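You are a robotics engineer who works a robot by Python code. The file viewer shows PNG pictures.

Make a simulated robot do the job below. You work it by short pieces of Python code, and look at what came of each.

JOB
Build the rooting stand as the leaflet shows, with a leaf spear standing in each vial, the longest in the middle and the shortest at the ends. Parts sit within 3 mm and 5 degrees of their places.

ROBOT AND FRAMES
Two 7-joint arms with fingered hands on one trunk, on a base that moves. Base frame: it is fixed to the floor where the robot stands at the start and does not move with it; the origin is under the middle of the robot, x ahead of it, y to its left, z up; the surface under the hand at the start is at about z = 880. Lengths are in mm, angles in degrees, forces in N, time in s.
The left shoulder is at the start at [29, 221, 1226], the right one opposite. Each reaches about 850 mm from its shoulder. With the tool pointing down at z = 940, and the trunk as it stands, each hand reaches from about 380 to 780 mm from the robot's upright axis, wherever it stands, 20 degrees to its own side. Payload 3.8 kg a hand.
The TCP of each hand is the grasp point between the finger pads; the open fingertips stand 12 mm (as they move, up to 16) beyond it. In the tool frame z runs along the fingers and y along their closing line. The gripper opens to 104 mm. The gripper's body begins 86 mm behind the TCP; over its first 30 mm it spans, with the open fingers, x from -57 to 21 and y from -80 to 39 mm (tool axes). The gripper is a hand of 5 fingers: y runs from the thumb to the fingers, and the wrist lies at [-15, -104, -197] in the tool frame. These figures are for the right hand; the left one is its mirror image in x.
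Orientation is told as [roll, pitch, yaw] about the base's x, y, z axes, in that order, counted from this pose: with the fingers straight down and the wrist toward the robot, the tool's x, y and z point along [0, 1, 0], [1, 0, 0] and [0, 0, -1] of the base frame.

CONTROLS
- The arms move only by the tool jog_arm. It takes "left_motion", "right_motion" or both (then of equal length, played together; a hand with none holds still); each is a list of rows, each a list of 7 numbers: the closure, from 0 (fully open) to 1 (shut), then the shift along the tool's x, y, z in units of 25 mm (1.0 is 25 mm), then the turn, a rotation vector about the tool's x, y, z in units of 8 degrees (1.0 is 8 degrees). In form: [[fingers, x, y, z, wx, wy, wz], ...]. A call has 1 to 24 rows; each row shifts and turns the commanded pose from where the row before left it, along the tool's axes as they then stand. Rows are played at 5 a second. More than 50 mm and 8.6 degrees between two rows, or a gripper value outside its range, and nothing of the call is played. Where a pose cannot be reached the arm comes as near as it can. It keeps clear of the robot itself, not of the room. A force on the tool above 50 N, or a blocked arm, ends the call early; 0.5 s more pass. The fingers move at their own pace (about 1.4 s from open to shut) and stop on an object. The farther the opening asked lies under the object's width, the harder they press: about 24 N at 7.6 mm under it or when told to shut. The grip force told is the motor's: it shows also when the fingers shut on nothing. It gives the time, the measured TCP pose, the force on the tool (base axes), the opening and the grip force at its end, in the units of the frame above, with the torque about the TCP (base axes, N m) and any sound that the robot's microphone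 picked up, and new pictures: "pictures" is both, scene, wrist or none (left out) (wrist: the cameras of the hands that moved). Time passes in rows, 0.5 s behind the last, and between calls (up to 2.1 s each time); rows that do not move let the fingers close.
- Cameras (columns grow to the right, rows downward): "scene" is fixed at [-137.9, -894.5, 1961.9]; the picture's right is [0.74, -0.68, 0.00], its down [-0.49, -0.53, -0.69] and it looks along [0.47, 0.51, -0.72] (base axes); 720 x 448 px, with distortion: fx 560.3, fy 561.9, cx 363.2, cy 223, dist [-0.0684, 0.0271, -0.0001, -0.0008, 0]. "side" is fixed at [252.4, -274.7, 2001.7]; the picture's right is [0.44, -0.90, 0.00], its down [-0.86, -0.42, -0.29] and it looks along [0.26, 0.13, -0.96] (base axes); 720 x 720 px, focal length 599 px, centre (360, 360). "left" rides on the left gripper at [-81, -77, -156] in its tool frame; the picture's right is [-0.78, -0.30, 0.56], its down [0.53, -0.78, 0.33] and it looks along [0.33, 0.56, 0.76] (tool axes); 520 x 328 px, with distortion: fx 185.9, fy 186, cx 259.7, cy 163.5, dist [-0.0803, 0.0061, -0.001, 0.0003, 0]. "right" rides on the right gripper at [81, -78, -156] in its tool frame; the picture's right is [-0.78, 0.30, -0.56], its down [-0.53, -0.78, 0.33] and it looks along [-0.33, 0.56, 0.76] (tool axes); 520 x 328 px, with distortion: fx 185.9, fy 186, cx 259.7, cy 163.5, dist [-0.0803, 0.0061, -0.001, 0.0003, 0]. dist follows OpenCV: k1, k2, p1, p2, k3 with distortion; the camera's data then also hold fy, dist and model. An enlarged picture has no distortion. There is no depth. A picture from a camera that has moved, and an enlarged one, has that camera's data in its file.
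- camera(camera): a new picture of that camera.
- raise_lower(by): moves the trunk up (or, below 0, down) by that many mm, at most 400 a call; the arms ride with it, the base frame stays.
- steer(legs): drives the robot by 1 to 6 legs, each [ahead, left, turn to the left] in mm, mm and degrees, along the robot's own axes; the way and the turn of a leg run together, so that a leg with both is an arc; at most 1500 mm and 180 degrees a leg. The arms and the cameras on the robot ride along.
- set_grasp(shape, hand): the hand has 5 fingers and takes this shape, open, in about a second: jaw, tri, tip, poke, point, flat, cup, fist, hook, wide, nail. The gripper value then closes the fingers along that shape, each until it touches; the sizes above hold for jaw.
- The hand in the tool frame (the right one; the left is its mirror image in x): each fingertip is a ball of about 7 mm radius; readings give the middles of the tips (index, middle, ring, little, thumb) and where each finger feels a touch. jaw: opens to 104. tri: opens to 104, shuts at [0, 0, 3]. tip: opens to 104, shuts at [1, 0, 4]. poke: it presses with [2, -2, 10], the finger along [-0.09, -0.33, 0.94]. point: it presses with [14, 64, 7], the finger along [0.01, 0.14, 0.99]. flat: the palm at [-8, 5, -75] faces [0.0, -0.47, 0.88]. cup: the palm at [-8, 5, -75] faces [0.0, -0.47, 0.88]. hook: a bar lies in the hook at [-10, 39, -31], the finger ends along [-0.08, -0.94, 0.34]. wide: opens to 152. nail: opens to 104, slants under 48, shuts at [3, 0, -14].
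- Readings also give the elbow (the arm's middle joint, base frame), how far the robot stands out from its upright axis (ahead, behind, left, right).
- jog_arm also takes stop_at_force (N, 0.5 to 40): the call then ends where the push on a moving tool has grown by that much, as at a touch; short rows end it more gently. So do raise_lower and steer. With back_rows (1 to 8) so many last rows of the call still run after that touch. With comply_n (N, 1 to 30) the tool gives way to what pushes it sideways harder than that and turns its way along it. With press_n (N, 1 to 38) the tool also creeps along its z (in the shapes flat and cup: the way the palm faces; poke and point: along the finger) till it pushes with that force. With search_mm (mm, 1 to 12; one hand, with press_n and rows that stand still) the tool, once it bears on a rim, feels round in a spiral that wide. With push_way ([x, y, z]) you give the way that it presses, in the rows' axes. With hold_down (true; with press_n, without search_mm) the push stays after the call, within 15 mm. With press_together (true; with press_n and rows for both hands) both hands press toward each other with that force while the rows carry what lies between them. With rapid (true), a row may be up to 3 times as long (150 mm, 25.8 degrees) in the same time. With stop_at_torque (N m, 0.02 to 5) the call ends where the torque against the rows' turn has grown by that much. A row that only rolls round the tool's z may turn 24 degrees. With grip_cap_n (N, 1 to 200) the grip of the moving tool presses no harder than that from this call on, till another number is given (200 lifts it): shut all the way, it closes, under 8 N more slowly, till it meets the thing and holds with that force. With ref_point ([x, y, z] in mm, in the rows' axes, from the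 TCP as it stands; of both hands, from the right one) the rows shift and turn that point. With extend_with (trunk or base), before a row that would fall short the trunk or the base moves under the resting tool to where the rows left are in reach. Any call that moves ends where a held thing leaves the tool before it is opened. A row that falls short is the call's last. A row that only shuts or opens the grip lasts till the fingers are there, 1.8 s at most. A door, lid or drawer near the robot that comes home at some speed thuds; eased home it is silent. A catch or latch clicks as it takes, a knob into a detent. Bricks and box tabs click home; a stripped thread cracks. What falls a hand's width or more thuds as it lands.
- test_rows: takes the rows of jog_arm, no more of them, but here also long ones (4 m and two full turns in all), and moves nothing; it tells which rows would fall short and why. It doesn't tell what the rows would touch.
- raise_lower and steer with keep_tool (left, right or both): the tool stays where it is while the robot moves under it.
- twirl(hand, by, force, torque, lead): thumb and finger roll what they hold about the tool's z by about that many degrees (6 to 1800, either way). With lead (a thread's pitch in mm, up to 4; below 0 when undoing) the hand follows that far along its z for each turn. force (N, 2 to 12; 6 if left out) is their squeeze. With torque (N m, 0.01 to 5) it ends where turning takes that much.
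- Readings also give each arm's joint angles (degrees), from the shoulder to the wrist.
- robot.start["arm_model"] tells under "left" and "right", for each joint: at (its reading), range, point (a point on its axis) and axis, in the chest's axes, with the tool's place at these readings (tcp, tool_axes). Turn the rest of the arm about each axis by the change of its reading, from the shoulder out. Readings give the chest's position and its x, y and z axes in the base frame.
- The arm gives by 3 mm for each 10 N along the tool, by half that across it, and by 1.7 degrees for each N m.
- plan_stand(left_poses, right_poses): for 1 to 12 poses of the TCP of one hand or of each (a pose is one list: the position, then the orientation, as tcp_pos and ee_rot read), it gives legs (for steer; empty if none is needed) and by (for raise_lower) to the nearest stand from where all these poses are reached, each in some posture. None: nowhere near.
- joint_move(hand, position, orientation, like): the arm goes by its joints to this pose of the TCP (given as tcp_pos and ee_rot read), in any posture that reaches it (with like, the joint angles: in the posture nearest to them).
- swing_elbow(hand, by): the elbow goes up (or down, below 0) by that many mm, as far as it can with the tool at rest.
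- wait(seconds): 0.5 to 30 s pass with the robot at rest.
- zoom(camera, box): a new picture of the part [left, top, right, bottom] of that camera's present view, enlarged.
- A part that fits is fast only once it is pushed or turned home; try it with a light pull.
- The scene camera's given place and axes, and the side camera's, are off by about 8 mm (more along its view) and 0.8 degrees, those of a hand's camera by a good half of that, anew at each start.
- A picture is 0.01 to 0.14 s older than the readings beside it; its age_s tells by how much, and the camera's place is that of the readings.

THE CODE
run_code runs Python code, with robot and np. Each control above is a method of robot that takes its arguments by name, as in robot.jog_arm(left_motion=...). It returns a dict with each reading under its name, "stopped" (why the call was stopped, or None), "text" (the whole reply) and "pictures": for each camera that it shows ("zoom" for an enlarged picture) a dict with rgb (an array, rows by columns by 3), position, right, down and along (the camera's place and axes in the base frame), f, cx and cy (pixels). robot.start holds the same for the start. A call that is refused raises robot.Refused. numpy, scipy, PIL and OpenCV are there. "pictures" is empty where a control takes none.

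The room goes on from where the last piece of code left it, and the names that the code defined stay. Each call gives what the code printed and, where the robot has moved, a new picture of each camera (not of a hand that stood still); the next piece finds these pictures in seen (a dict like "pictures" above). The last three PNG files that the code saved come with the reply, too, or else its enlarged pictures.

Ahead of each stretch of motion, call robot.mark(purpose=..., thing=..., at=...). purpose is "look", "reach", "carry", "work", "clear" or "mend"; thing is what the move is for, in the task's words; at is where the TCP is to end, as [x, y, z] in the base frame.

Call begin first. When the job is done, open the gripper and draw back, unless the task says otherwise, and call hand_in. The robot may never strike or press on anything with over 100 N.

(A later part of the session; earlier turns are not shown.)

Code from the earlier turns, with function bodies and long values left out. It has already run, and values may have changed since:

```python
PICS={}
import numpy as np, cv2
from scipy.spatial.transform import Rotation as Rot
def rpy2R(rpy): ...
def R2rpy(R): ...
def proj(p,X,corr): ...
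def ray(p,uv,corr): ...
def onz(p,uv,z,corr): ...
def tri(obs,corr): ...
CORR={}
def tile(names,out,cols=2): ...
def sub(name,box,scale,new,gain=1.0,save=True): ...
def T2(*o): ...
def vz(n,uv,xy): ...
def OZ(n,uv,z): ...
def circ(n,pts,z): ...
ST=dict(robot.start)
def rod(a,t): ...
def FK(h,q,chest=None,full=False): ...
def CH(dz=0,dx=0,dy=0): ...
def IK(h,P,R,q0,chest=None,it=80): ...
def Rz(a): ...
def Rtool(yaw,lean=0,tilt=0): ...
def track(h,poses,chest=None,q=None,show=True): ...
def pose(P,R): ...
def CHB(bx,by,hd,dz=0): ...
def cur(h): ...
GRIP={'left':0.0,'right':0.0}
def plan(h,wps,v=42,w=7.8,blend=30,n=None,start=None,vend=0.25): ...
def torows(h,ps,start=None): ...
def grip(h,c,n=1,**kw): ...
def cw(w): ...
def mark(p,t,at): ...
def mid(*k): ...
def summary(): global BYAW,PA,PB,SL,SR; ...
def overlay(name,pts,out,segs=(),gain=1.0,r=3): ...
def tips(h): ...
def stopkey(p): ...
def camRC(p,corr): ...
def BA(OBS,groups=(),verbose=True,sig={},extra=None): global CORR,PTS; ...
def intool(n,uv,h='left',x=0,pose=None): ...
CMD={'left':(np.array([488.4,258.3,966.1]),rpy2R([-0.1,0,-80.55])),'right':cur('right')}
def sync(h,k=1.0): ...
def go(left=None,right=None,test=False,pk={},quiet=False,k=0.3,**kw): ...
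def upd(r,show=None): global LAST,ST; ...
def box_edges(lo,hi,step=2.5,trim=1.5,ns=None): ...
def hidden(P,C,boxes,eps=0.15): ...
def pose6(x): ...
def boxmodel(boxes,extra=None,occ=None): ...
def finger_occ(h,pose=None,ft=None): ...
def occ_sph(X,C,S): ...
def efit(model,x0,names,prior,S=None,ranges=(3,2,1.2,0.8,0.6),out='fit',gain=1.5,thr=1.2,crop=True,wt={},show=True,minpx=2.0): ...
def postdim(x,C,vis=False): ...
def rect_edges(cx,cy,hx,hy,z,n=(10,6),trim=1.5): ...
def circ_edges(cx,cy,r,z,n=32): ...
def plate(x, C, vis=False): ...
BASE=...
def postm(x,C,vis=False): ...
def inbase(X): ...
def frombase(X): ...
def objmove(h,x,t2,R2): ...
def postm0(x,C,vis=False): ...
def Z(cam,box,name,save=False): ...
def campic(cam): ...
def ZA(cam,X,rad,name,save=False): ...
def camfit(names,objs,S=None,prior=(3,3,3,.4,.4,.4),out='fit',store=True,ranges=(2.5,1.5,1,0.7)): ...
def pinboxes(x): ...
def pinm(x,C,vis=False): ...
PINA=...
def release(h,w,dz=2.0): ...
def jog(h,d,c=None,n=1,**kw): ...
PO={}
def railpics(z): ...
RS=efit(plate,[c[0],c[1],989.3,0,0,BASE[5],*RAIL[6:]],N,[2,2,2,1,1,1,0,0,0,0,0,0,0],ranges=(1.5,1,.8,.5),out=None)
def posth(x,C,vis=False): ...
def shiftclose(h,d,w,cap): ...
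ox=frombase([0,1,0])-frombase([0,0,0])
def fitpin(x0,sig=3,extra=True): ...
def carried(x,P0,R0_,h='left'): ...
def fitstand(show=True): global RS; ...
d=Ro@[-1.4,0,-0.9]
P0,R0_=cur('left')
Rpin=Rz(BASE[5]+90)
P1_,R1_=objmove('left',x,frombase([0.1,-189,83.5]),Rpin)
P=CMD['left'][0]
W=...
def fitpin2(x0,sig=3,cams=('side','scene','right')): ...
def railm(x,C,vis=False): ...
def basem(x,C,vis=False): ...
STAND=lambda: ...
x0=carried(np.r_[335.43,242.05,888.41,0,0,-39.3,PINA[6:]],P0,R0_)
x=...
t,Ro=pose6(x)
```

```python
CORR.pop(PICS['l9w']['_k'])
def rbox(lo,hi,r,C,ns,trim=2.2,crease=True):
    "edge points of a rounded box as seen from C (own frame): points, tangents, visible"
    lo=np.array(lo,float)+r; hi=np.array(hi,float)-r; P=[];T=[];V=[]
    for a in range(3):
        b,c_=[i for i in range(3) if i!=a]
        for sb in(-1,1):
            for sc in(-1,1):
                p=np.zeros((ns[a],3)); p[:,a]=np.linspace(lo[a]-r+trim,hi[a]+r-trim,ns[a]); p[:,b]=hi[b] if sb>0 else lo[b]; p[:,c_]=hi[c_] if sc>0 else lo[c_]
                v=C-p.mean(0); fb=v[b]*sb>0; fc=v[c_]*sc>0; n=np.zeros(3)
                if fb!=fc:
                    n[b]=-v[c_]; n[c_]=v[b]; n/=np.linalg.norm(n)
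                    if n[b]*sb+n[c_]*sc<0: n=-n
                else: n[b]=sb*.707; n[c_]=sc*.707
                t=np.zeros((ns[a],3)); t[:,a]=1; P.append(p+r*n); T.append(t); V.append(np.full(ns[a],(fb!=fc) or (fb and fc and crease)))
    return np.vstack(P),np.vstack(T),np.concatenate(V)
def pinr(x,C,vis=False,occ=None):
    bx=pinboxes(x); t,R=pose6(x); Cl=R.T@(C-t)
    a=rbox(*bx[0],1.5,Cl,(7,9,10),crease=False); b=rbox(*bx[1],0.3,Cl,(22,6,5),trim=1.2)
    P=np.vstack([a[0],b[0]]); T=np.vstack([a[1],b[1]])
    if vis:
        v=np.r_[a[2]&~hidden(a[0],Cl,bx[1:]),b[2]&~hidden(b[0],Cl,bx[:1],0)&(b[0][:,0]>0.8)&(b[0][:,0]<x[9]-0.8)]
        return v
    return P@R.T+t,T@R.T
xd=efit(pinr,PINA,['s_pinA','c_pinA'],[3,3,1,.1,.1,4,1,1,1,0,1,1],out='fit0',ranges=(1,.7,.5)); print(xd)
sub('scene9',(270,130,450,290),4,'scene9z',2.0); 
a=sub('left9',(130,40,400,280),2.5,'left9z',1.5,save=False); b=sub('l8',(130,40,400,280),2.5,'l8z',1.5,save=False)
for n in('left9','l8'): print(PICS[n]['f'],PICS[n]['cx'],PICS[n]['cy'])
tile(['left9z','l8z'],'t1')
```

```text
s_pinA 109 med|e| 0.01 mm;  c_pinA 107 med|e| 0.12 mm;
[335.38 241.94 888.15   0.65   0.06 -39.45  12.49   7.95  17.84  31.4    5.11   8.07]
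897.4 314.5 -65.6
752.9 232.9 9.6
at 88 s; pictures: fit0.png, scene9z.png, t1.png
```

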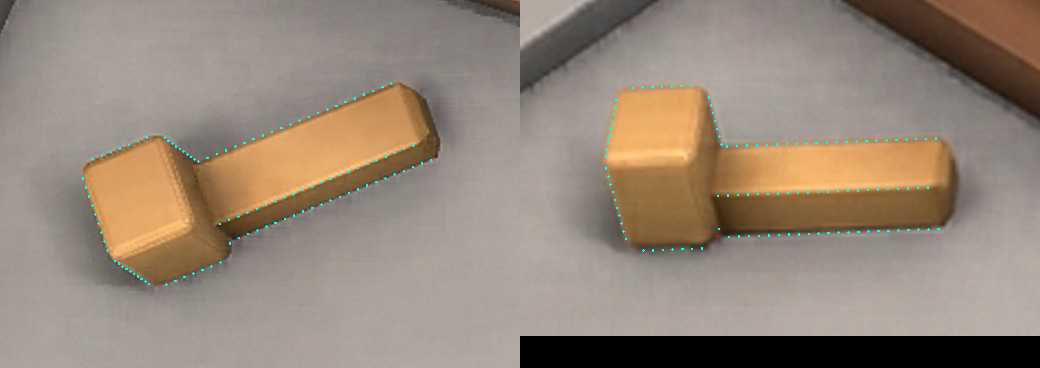

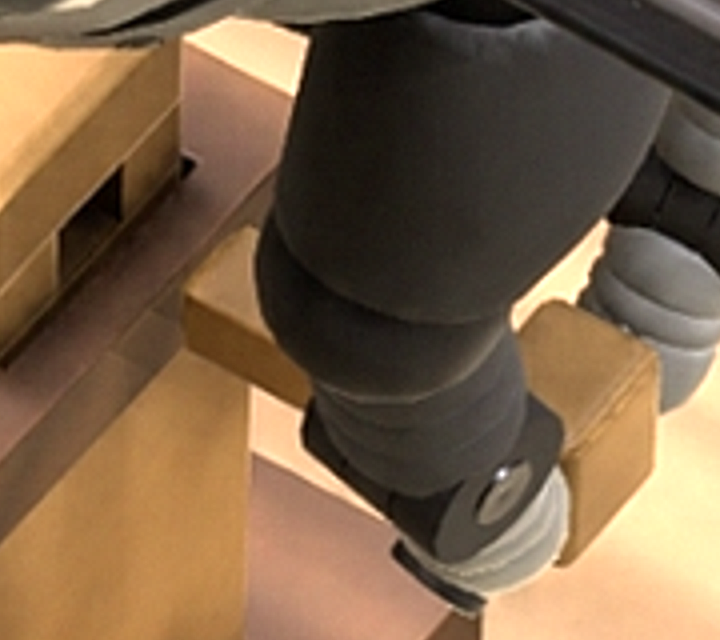

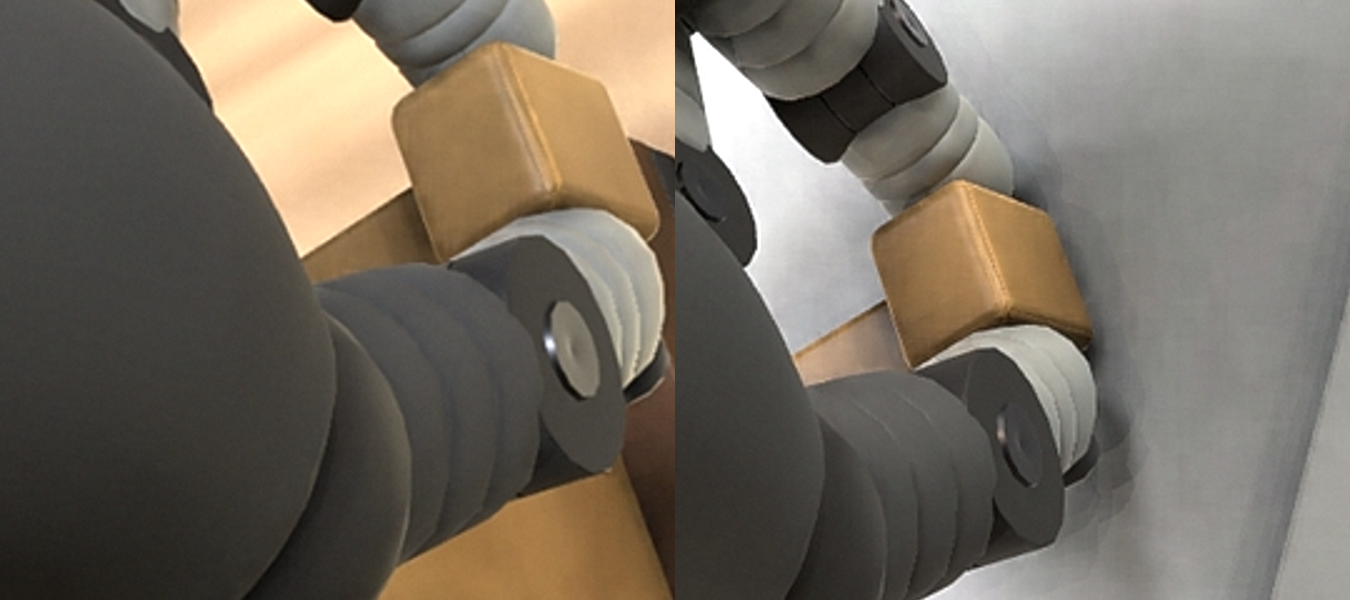

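```python
from matplotlib.path import Path as MPath
```

```text
Traceback (most recent call last):
  File "code55", line 2, in <module>
    from matplotlib.path import Path as MPath
ModuleNotFoundError: No module named 'matplotlib'
at 88 s; pictures: none, as the robot has not moved
```

```python
def inpoly(uv,poly,m=0):
    poly=np.array(poly,np.float32); return np.array([cv2.pointPolygonTest(poly,(float(a),float(b)),True)>-m for a,b in uv])
def masked(model,masks):
    "masks: {picture: polygon}; pictures are told apart by their camera's place"
    CS=[(camRC(PICS[n],CORR)[1],n) for n in masks]
    def m(x,C,vis=False):
        if not vis: return model(x,C)
        v=model(x,C,True)
        for C_,n in CS:
            if np.allclose(C,C_): v=v&~inpoly(proj(PICS[n],model(x,C)[0],CORR),masks[n],6)
        return v
    return m
PD=xd[6:]
M={'scene9z':[(250,230),(262,300),(305,385),(300,440),(390,545),(480,615),(560,570),(570,500),(565,430),(527,385),(515,325),(600,230),(680,90),(300,20)],
   'left9z':[(0,0),(150,0),(305,270),(440,265),(540,215),(600,210),(660,250),(670,400),(400,600),(0,600)],
   'l8z':[(0,100),(120,365),(245,368),(330,328),(380,328),(420,360),(425,480),(300,600),(0,600)]}
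def inh(x,n):
    R,C=camRC(PICS[n],CORR); t,Ro=pose6(x); return R.T@(t-C),R.T@Ro
xa=np.r_[335.43,242.05,888.2,0,0,-39.2,PD]; xa[:3]+=pose6(xa)[1]@[-2.2,-0.3,0]
xa=efit(masked(pinr,{'l8z':M['l8z']}),xa,['l8z'],[2,2,1,2,2,2,0,0,0,0,0,0],ranges=(2,1.5,1,.7,.5,.3),out='fit0'); print('pick',xa[:6])
ta,Ra=inh(xa,'l8z'); R,C=camRC(PICS['left9z'],CORR); xb=np.r_[C+R@ta,Rot.from_matrix(R@Ra).as_euler('xyz',degrees=True),PD]; print('pred',xb[:6])
xb=efit(masked(pinr,{'left9z':M['left9z']}),xb,['left9z'],[1,1,.5,2,2,2,0,0,0,0,0,0],ranges=(1.5,1,.7,.5,.3),out='fit1'); print('now',xb[:6])
S_=finger_occ('left')*[1,1,1,0.75]
def pinr2(x,C,vis=False):
    if vis and np.linalg.norm(C-[366,-598,1255])<30: return pinr(x,C,True)&~occ_sph(pinr(x,C)[0],C,S_)
    return pinr(x,C,vis)
x=efit(masked(pinr2,{'scene9z':M['scene9z']}),np.r_[470,-316,991.5,xb[3:6],PD],['scene9z','right9'],[3,3,3,1.5,1.5,1.5,0,0,0,0,0,0],ranges=(2.5,2,1.5,1,.7,.5),wt={'right9':1.5},gain=1.2); print(x[:6])
t,Ro=pose6(x); print('origin',inbase(t),'tip centre',inbase(t+Ro@[33,0,4]))
```

```text
l8z 43 med|e| 0.02 mm;
pick [333.18 243.25 888.09  -1.51  -0.18 -39.82]
pred [ 468.58 -318.63  991.52   -2.62   -1.27  100.55]
  left9z 43 med|e| 0.05 mm;
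now [ 467.9  -319.13  991.55   -0.08   -0.82  101.66]
  scene9z 42 med|e| 0.05 mm;  right9 45 med|e| 0.23 mm;
[ 470.18 -316.02  992.     -2.45   -0.82  101.81]
origin [   0.26 -190.39   83.44] tip centre [   0.06 -157.45   87.9 ]
at 88 s; pictures: fit0.png, fit1.png, fit.png
```

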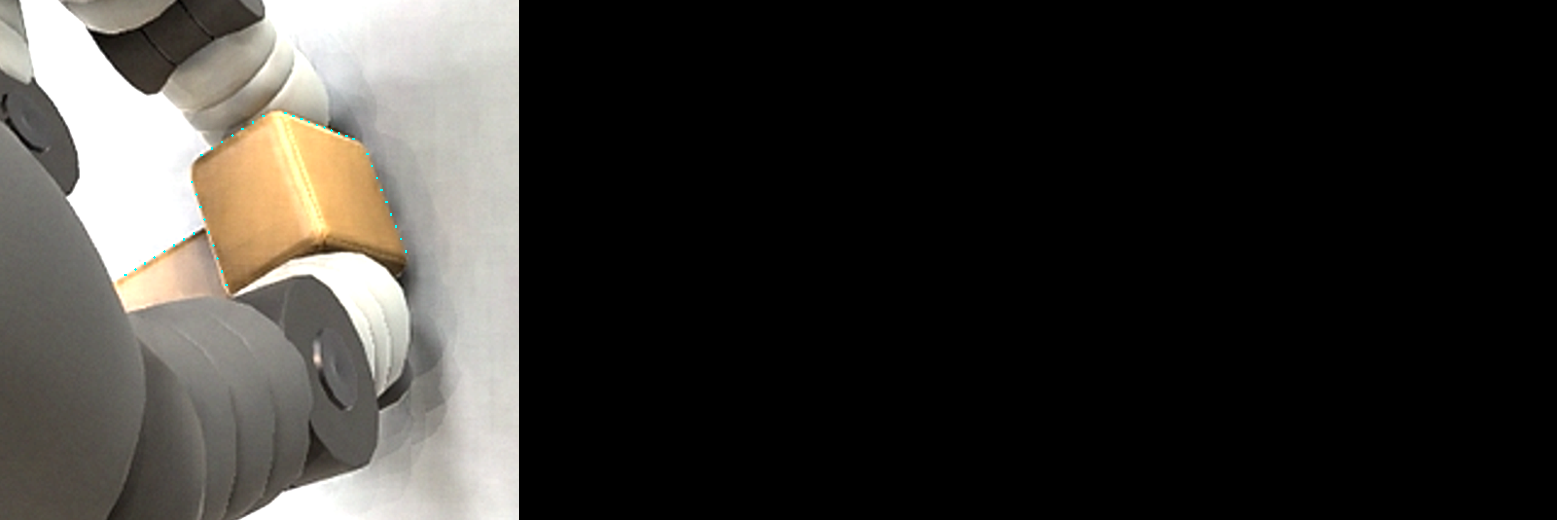

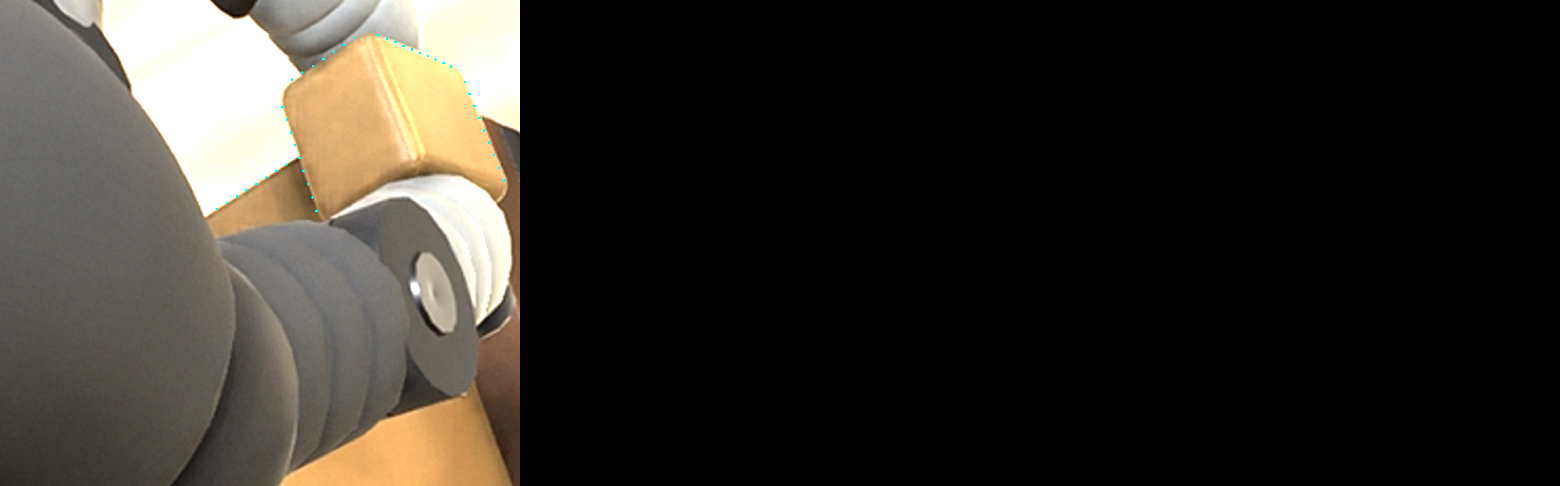

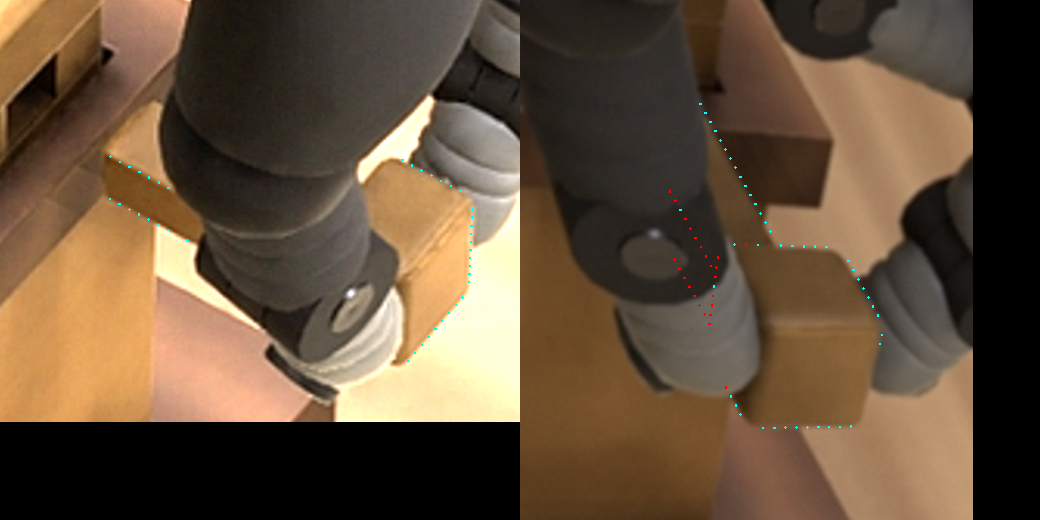

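```python
x[3]=-1.2
Rpin=Rz(PO['R'][5]+90)
P1_,R1_=objmove('left',x,frombase([0.1,-183,82.15]),Rpin)
P2_,R2_=objmove('left',x,frombase([0.1,-143.9,82.15]),Rpin)
mark('work','right pin',P2_)
P0,R0_=cur('left')
r=go(left=[(P1_,R1_,1),(P2_,R2_,1)],pk=dict(v=3.5,w=1,blend=1.5,vend=0.5),stop_at_force=4,k=0.15)
print(P2_)
X=frombase([0,-137,86]); ZA('scene',X,40,'scene9',True); ZA('side',X,40,'side9',True); ZA('right',X,45,'right9',True)
```

```text
left P [462.7, -277.7, 1003.4] rot [0.4, 0.0, 11.1] F [-1.3, -0.6, 1.0] T [0.0, -0.01, 0.04] w 12.5 g 12.3 q [87, 3, -88, 88, 46, -95, 93]
  touch [[-0.9, 6.2, 4.1], None, None, None, [0.4, -9.5, 2.0]]
  meas-cmd [ 0.96 -0.38  0.53]
[ 461.74 -277.32 1002.87]
at 92 s; pictures: scene, left, side, scene9.png, side9.png, right9.png
```

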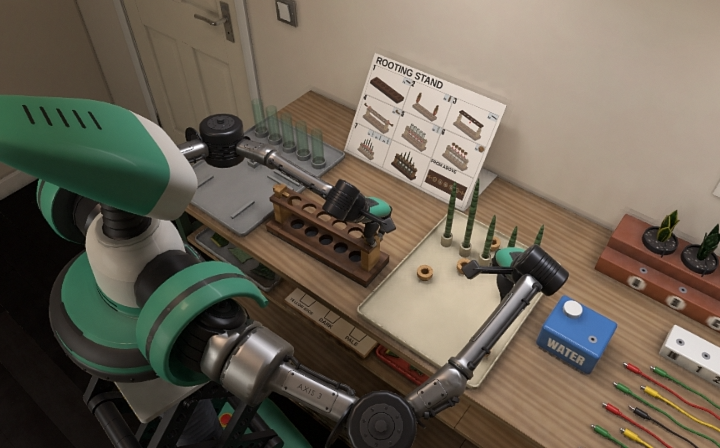

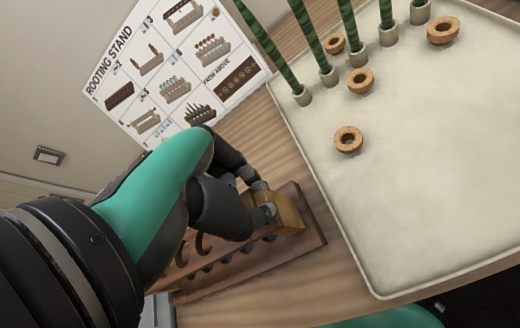

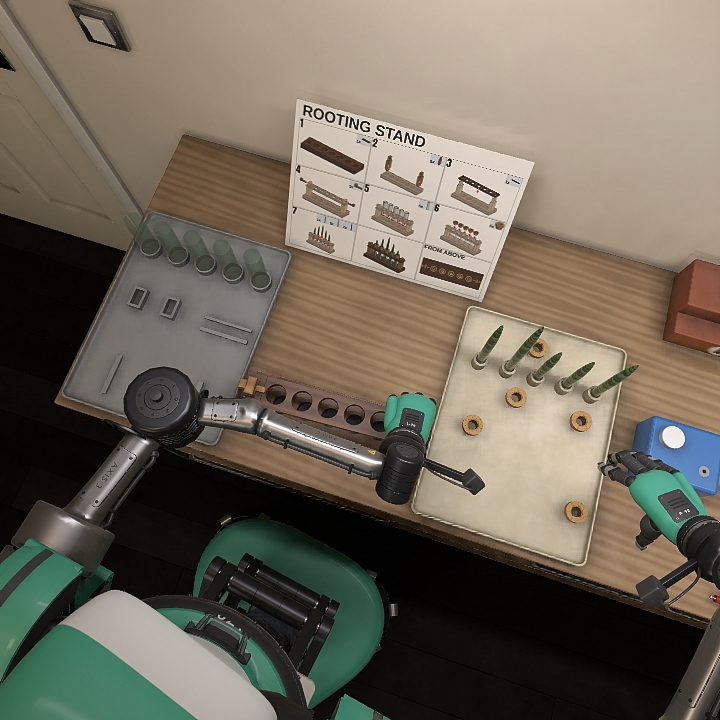

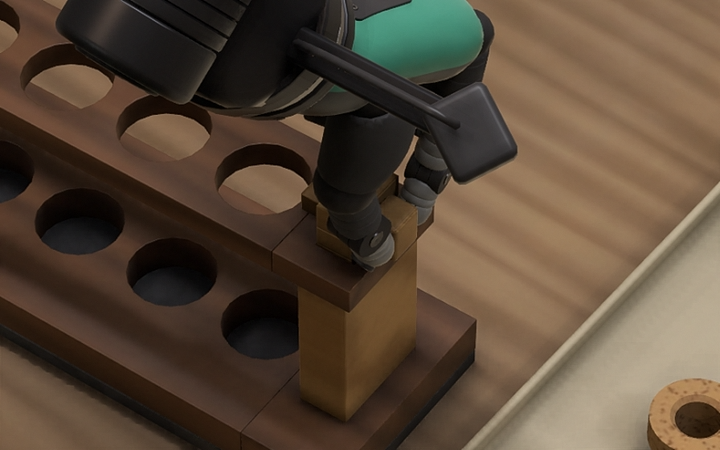

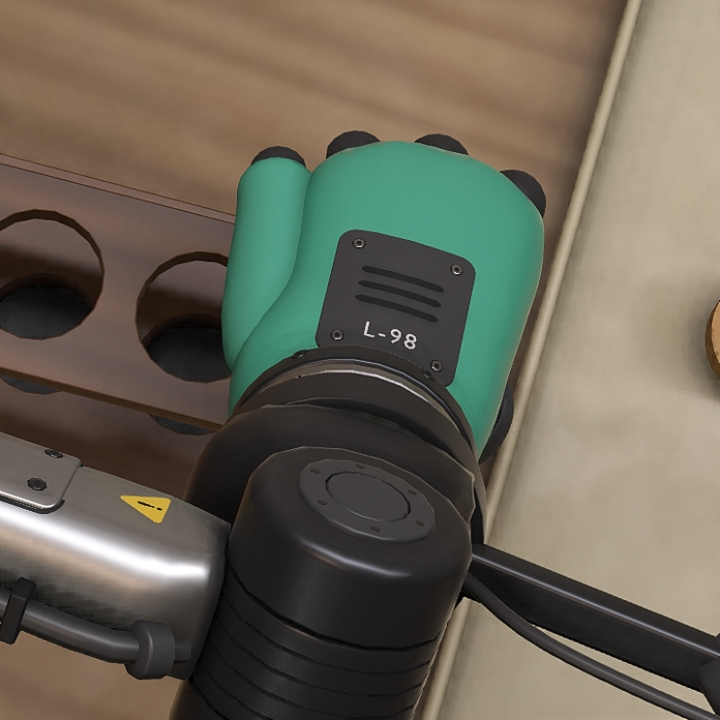

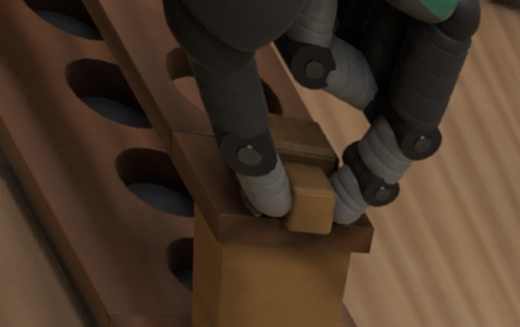

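```python
S_=finger_occ('left')*[1,1,1,0.8]
pr=efit(posth,PO['R'],['scene9'],[.1,.1,.1,2,.1,.1,0,0,0],S=S_,ranges=(2.5,1.5,1,.6),out='fit0'); t,R=pose6(pr); print(pr[:6],'hole',inbase(t+R@[0,0,17.2]))
sub('scene9',(280,150,450,300),5,'t3',2.2,save=False)
xe=np.r_[frombase([0.1,-144.5,82.1]),0,0,101.7,PD]
P_,_=pinr(xe,camRC(PICS['t3'],CORR)[1]); v=pinr(xe,camRC(PICS['t3'],CORR)[1],True)
overlay('t3',P_[v],'t3',r=1)
```

```text
scene9 101 med|e| 0.09 mm;
[ 459.33 -262.88  977.5    -0.43   -0.13   11.72] hole [   0.42 -136.02   86.13]
at 92 s; pictures: fit0.png, t3.png
```

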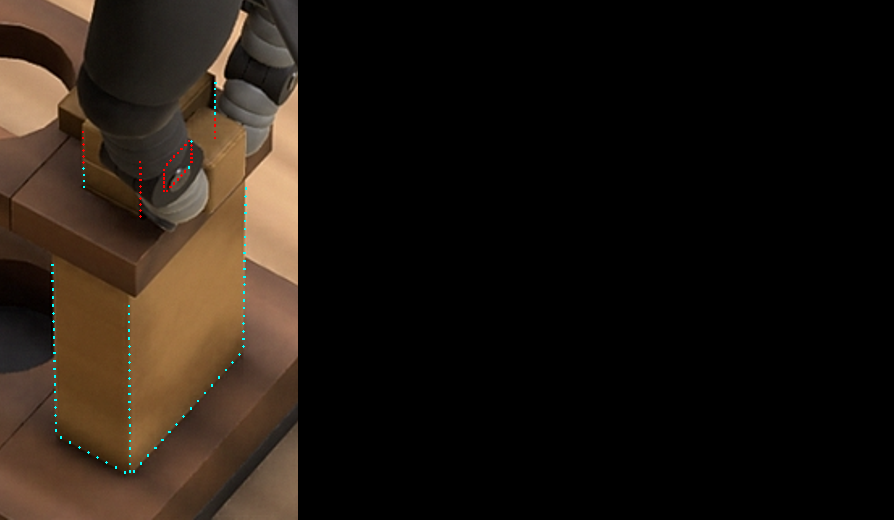

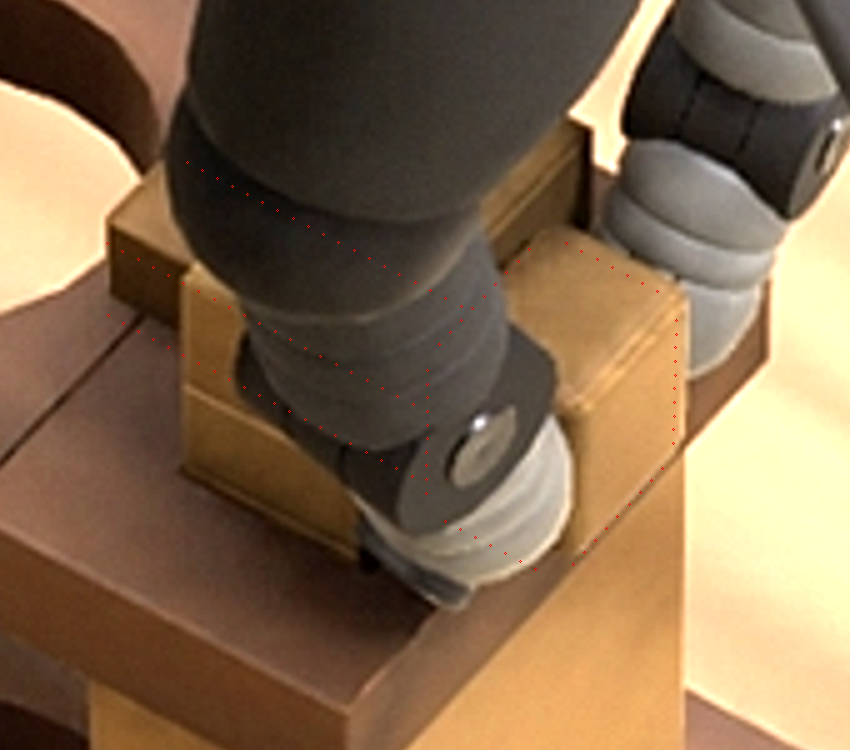

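```python
def rev(x,C,sil=(),circles=()):
    "solid of revolution. sil: (r0,z0,r1,z1,n); circles: (r,z,n,part) with part all/near/far"
    t,R=pose6([*x[:5],0]); Cl=R.T@(C-t); D=np.hypot(Cl[0],Cl[1]); a0=np.arctan2(Cl[1],Cl[0]); P=[];T=[];V=[]
    for r0,z0,r1,z1,n in sil:
        z=np.linspace(z0,z1,n); r=np.linspace(r0,r1,n); k=(r1-r0)/(z1-z0)
        da=np.arccos(np.clip((r+k*(Cl[2]-z))/D,-1,1))
        for s in(-1,1):
            a=a0+s*da; P.append(np.c_[r*np.cos(a),r*np.sin(a),z]); T.append(np.c_[k*np.cos(a),k*np.sin(a),np.ones(n)]); V.append(np.full(n,D>r0*1.2))
    for r,z,n,part in circles:
        a=a0+(np.arange(n)+.5)*2*np.pi/n; P.append(np.c_[r*np.cos(a),r*np.sin(a),np.full(n,z)]); T.append(np.c_[-np.sin(a),np.cos(a),np.zeros(n)])
        near=np.cos(a-a0)>r/D; V.append(np.ones(n,bool) if part=='all' else near if part=='near' else ~near)
    return np.vstack(P)@R.T+t,np.vstack(T)@R.T,np.concatenate(V)
def vialm(x,C,vis=False):
    # origin at the rim's middle; x[5] radius, x[6] height, x[7] shown length
    P,T,V=rev(x,C,[(x[5],-3,x[5],-x[7],30)],[(x[5],0,40,'far')])
    return V if vis else (P,T)
def holdm(x,C,vis=False):
    P,T,V=rev(x,C,[],[(x[5],0,48,'all'),(x[6],0,48,'all')]); return V if vis else (P,T)
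ZA('side',[590,305,950],120,'sv1'); ZA('side',[610,160,950],120,'sv2')
VP=[]
for i in range(5):
    g=np.array([615.7,125.3,0])+i*np.array([-9.5,59.0,0])
    hs=efit(holdm,[g[0],g[1],904,0,0,21.2,18.6],['sv1','sv2','c_vials','c_posts'],[2,2,2,0,0,.5,.5],out=None,show=False,ranges=(2,1.2,.8,.5))
    v=efit(vialm,[hs[0],hs[1],1006,0,0,17,118,95],['sv1','sv2','c_vials'],[2,2,2,.2,.2,.5,0,0],out='fit' if i==0 else None,show=False,ranges=(2,1.2,.8,.5),thr=0.5,gain=2)
    print(hs,v); VP.append(v)
```

```text
[616.2  124.92 904.36   0.     0.    21.28  17.97] [ 615.32  123.93 1007.27    0.02   -0.03   16.89  118.     95.  ]
[607.04 183.79 904.42   0.     0.    21.28  17.97] [ 606.25  182.66 1007.74    0.     -0.     16.89  118.     95.  ]
[598.03 242.71 904.48   0.     0.    21.25  18.01] [ 598.33  241.58 1007.52    0.01    0.01   16.84  118.     95.  ]
[587.53 301.39 903.87   0.     0.    19.4   19.4 ] [ 588.4   302.66 1006.42   -0.01   -0.03   16.85  118.     95.  ]
[577.67 361.09 904.08   0.     0.    20.31  19.08] [ 578.38  361.6  1006.18   -0.      0.01   17.62  118.     95.  ]
at 92 s; pictures: fit.png
```

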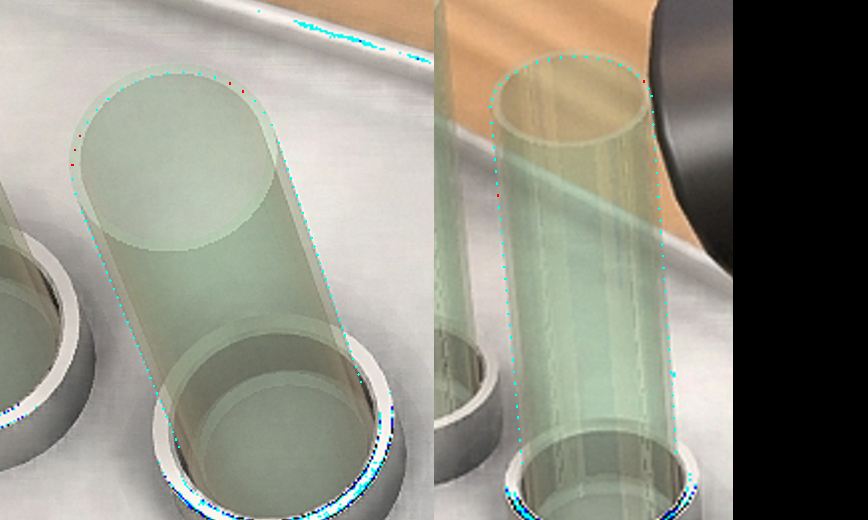

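```python
def vialm(x,C,vis=False):
    # origin at the rim's middle; x[5] radius, x[6] inner radius, x[7] shown length
    P,T,V=rev(x,C,[(x[5],-6,x[5],-x[7],30)],[(x[6],0,48,'all')])
    return V if vis else (P,T)
VP=[]
for i in range(5):
    g=np.array([616.2,124.9,0])+i*np.array([-9.1,58.9,0])
    v=efit(vialm,[g[0],g[1],1006.3,0,0,17,15.3,95],['sv1','sv2','c_vials'],[1,1,1,.1,.1,.3,.3,0],out='fit' if i==0 else None,show=False,ranges=(1,.8,.5),thr=0.5,gain=1.6)
    print(v); VP.append(v)
P=CMD['left'][0]
mark('clear','right pin',P-ox*15+[0,0,15])
grip('left',cw(28))
YV=BASE[5]-6
W=[(P-ox*16+[0,0,16],None,None),(P-ox*16+[10,0,62],None,None),([560,-20,1085],Rtool(YV),0.3),([VP[0][0],VP[0][1],1062],None,None)]
mark('reach','vial 1',[VP[0][0],VP[0][1],1000])
go(left=W,pk=dict(blend=12),k=0.2)
upd(robot.set_grasp(shape='tri',hand='left'),['left']); GRIP['left']=0.0
fitstand(False)
for k,sg in(('L',1),('R',-1)):
    t,R=pose6(PO[k]); o=t+R@[0,sg*7.87,12.8]
    def pinp(x,C,vis=False,k=k):
        if not vis: return pinr(x,C)
        t,R=pose6(PO[k]); return pinr(x,C,True)&~hidden((pinr(x,C)[0]-t)@R,R.T@(C-t),[((-15.3,-8.5,0),(15.3,8.5,35))])
    pp=efit(pinp,np.r_[o,0,0,BASE[5]-sg*90,PD],['sp'+k,'cp'+k],[2,2,1,2,2,2,0,0,0,0,0,0],ranges=(1.5,1,.7,.5),out='fit'+k); print(k,pp[:6],'in post frame',R.T@(pp[:3]-t))
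```

```text
[ 615.67  124.33 1007.82   -0.01   -0.01   16.91   15.91   95.  ]
[ 606.81  183.39 1007.81    0.     -0.01   16.9    15.91   95.  ]
[ 598.12  242.37 1007.84    0.02    0.02   17.46   15.73   95.  ]
[ 589.11  300.43 1008.23    0.     -0.01   16.84   15.35   95.  ]
[ 580.77  361.09 1005.59   -0.01   -0.02   16.95   15.43   95.  ]
left P [463.2, -277.4, 1003.3] rot [0.4, 0.0, 11.1] F [-0.21, -0.35, 0.44] T [-0.02, 0.02, 0.02] w 27.8 g 0.0 q [87, 3, -88, 88, 46, -95, 93]
left P [615.3, 123.5, 1060.8] rot [0.0, 0.2, 5.8] F [0.6, -0.4, -1.0] T [0.0, -0.02, -0.02] w 74.6 g 0.1 q [88, 51, -76, 80, 63, -69, 37]
  meas-cmd [-0.37 -0.83 -1.2 ]
left P [615.4, 123.7, 1060.4] rot [0.0, 0.2, 5.8] F [-0.1, -0.4, 0.2] T [0.0, -0.02, -0.01] w 92.1 g 0.1 q [88, 51, -76, 80, 63, -68, 37]
rail [ 431.66 -128.9   989.58   -0.05    0.12   11.8 ] [ 0.68  0.65 81.02]
L [403.68   4.93 977.08   0.01   0.03  11.72] hole [  0.57 137.37  85.72]
R [ 459.32 -263.58  977.28    0.06   -0.19   11.58] hole [   0.26 -136.85   85.92]
  spL 58 med|e| 0.12 mm;  cpL 54 med|e| 0.11 mm;
L [402.55  13.   990.64   0.53  -0.01 -78.5 ] in post frame [ 0.53  8.14 13.56]
  spR 61 med|e| 0.09 mm;  cpR 66 med|e| 0.09 mm;
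R [ 461.75 -271.86  990.42   -0.97    0.01  103.43] in post frame [ 0.76 -8.59 13.15]
at 99 s; pictures: scene, left, side, fit.png, fitL.png, fitR.png
```

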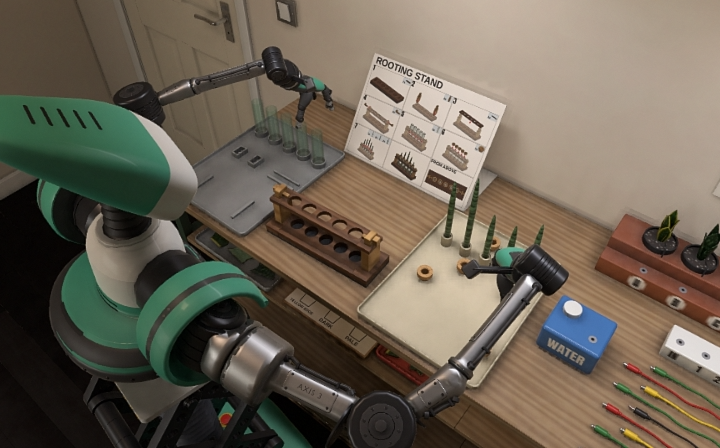

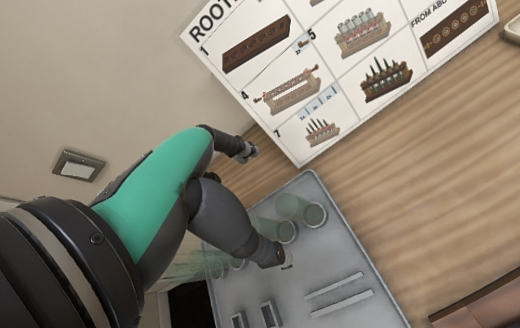

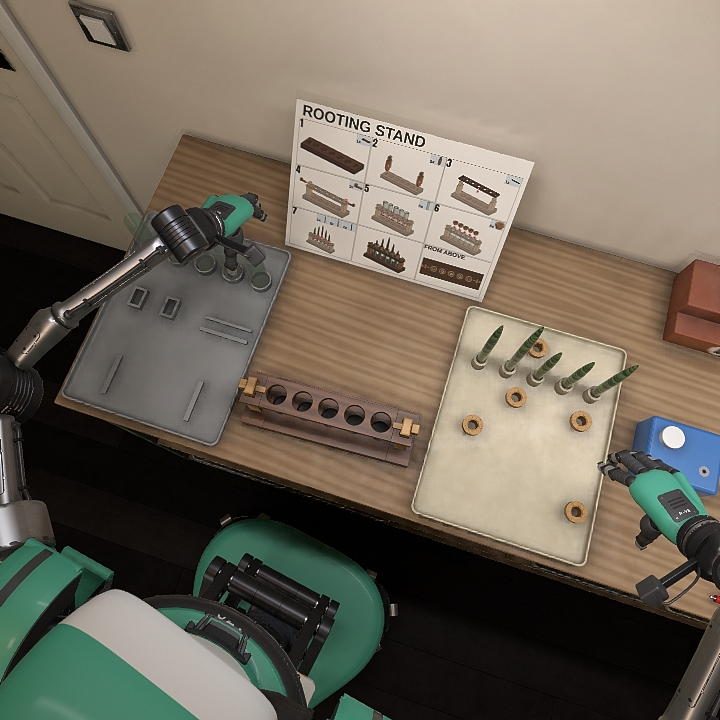

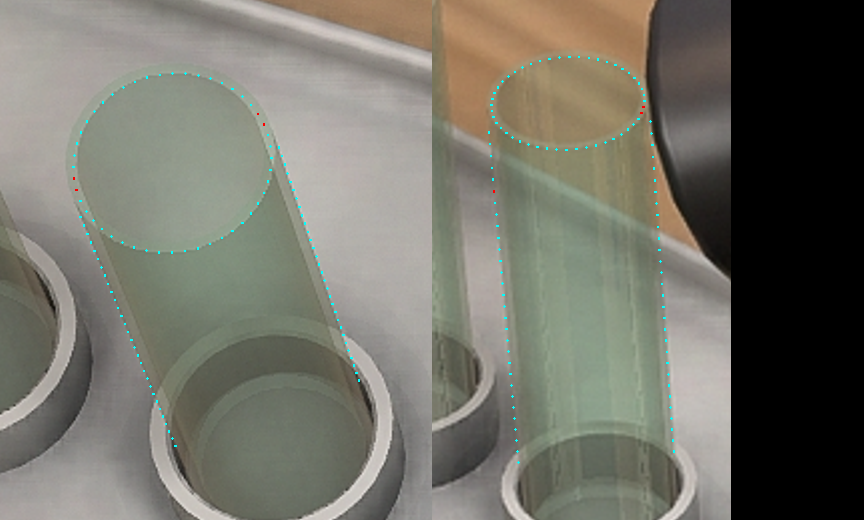

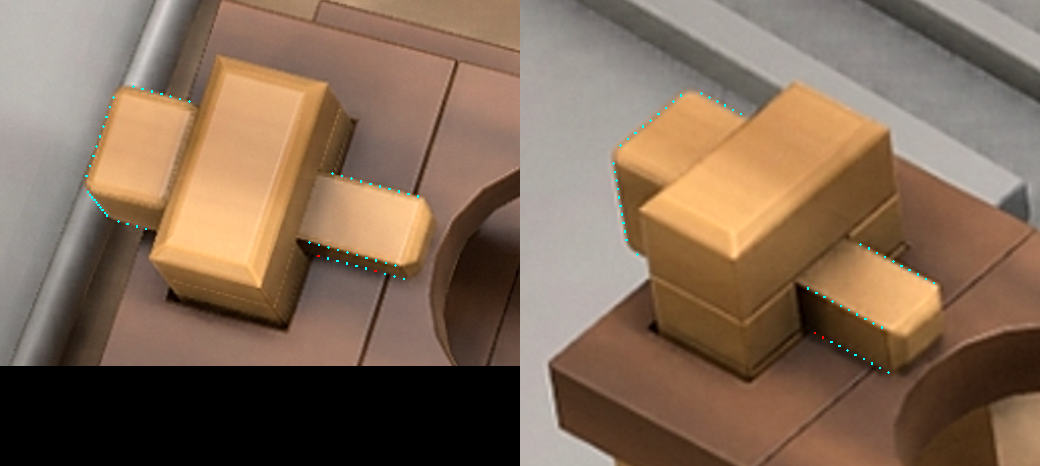

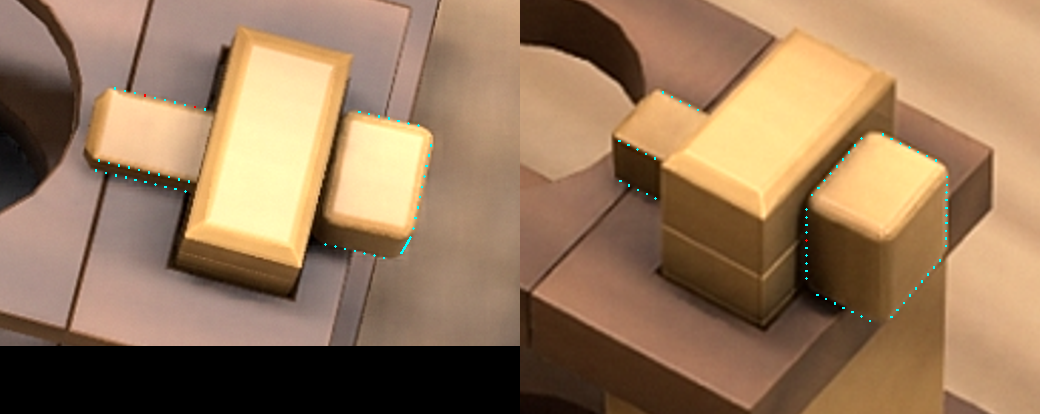

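```python
VXY=[np.array([616.0,124.7])+i*np.array([-9.1,58.9]) for i in range(5)]
def hole(k,z=0): return frombase([0,(2-k)*46.72,z])   # k=0 left ... 4 right
ux=Rz(BASE[5])@[1,0,0]
Rv=Rtool(YV); G=np.r_[VXY[0],1000.5]+Rv@[0,0.7,0]
mark('reach','vial 1',G)
go(left=[(G+[0,0,25],Rv,cw(52)),(G,None,None)],pk=dict(v=16,blend=5),k=0.2)
grip('left',1.0,grip_cap_n=10); print(ST['left_fingertips'])
P0,R0_=cur('left')
ZA('scene',np.r_[VXY[0],960],75,'cv',True); ZA('left',np.r_[VXY[0],965],70,'lv',True)
```

```text
left P [616.1, 124.7, 1000.9] rot [0.0, 0.2, 5.8] F [-0.2, -0.2, 1.0] T [0.01, 0.01, -0.01] w 50.6 g 0.2 q [83, 51, -79, 80, 60, -62, 40]
  meas-cmd [-0.6  -0.07  0.4 ]
left P [616.2, 124.6, 1000.6] rot [0.0, 0.1, 5.8] F [0.05, -0.07, 0.0] T [-0.02, 0.01, -0.03] w 27.8 g 7.1 q [83, 51, -79, 80, 60, -62, 40]
  touch [[-8.1, 15.1, 4.0], [6.8, 14.0, 3.7], None, None, [-0.9, -17.9, 3.1]]
[[-9.4, 18.9, 4.2], [9.2, 19.0, 3.8], [24.6, -6.9, -60.4], [35.5, -8.2, -66.1], [-0.6, -23.2, 2.1]]
at 103 s; pictures: scene, left, side, cv.png, lv.png
```

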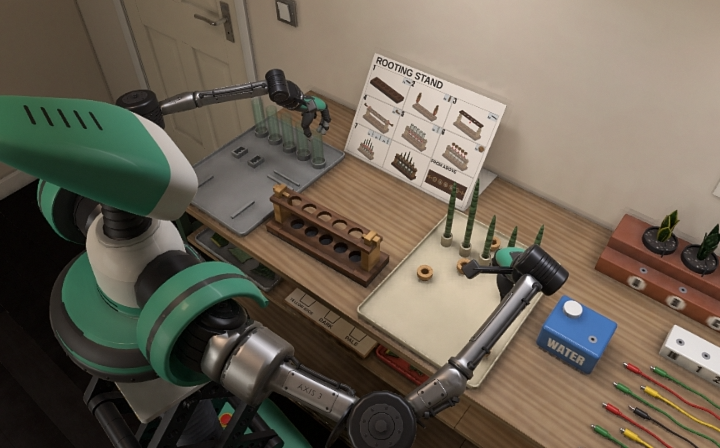

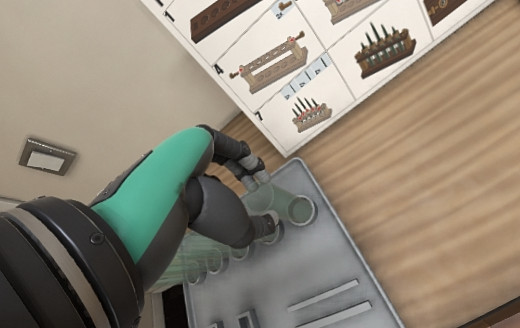

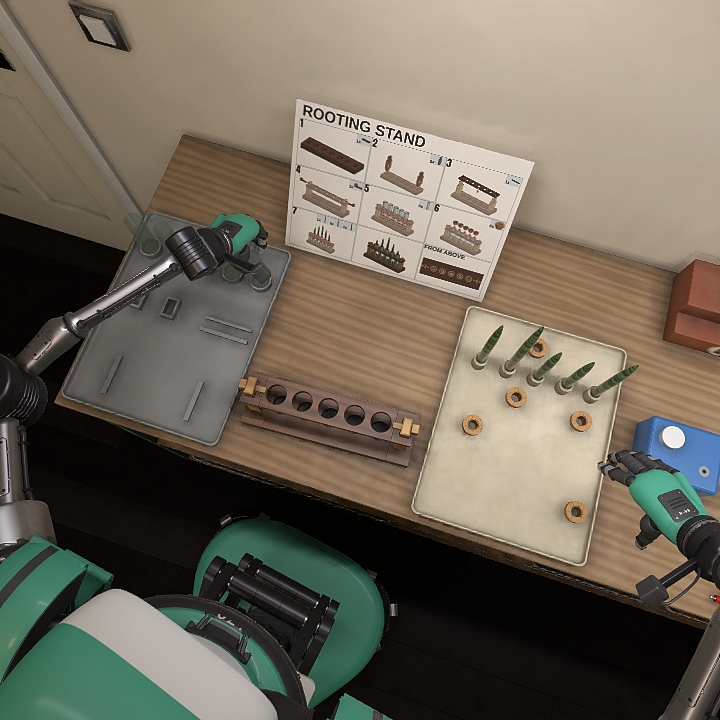

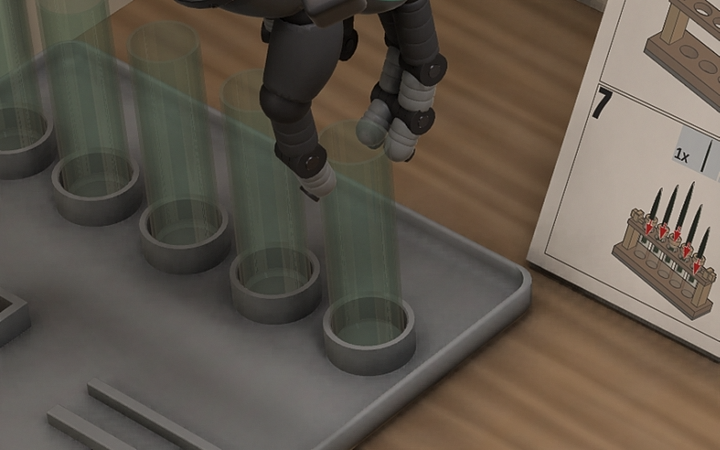

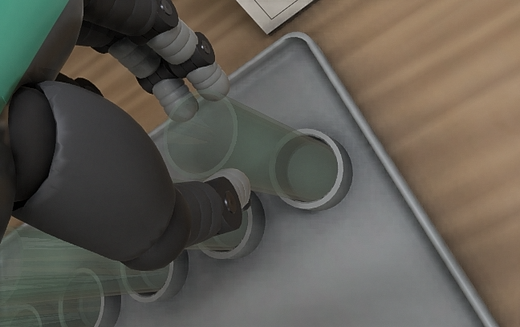

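```python
def vial_carry(i,k,Rh,off):
    P=CMD['left'][0]; H=hole(k); H[2]=1112; H=H+Rh@off
    mark('carry','vial %d'%(i+1),H)
    via=P+[0,0,112]-ux*45; via[2]=1112
    W=[(P+[0,0,38],None,1),(via,None,1),(H+ux*60+[0,0,12],Rh,1),(H+[0,0,8],None,1),(H,None,1)]
    return go(left=W,pk=dict(v=40,blend=14),k=0.2)
vial_carry(0,4,Rv,[0.3,2.3,0])
P,R=cur('left')
def vpics(k,z=1045):
    X=hole(k); X[2]=z; ZA('scene',X,75,'cv'); ZA('left',X-[0,0,10],80,'lv'); ZA('side',X-[0,0,20],60,'sv'); N=['cv','lv','sv']
    try: ZA('right',X-[0,0,30],90,'rv'); N.append('rv')
    except robot.Refused: pass
    return N
tile(vpics(4),'t1')
```

```text
left P [452.5, -219.7, 1111.3] rot [0.1, -0.2, 5.8] F [-0.5, 0.0, -0.9] T [-0.06, 0.01, -0.04] w 25.9 g 9.7 q [97, 16, -80, 101, 57, -99, 85]
  touch [[-6.8, 15.3, 3.7], [8.3, 13.6, 4.2], None, None, [-1.2, -17.1, 3.6]]
  meas-cmd [ 0.07  0.93 -0.7 ]
at 107 s; pictures: scene, left, side, t1.png
```

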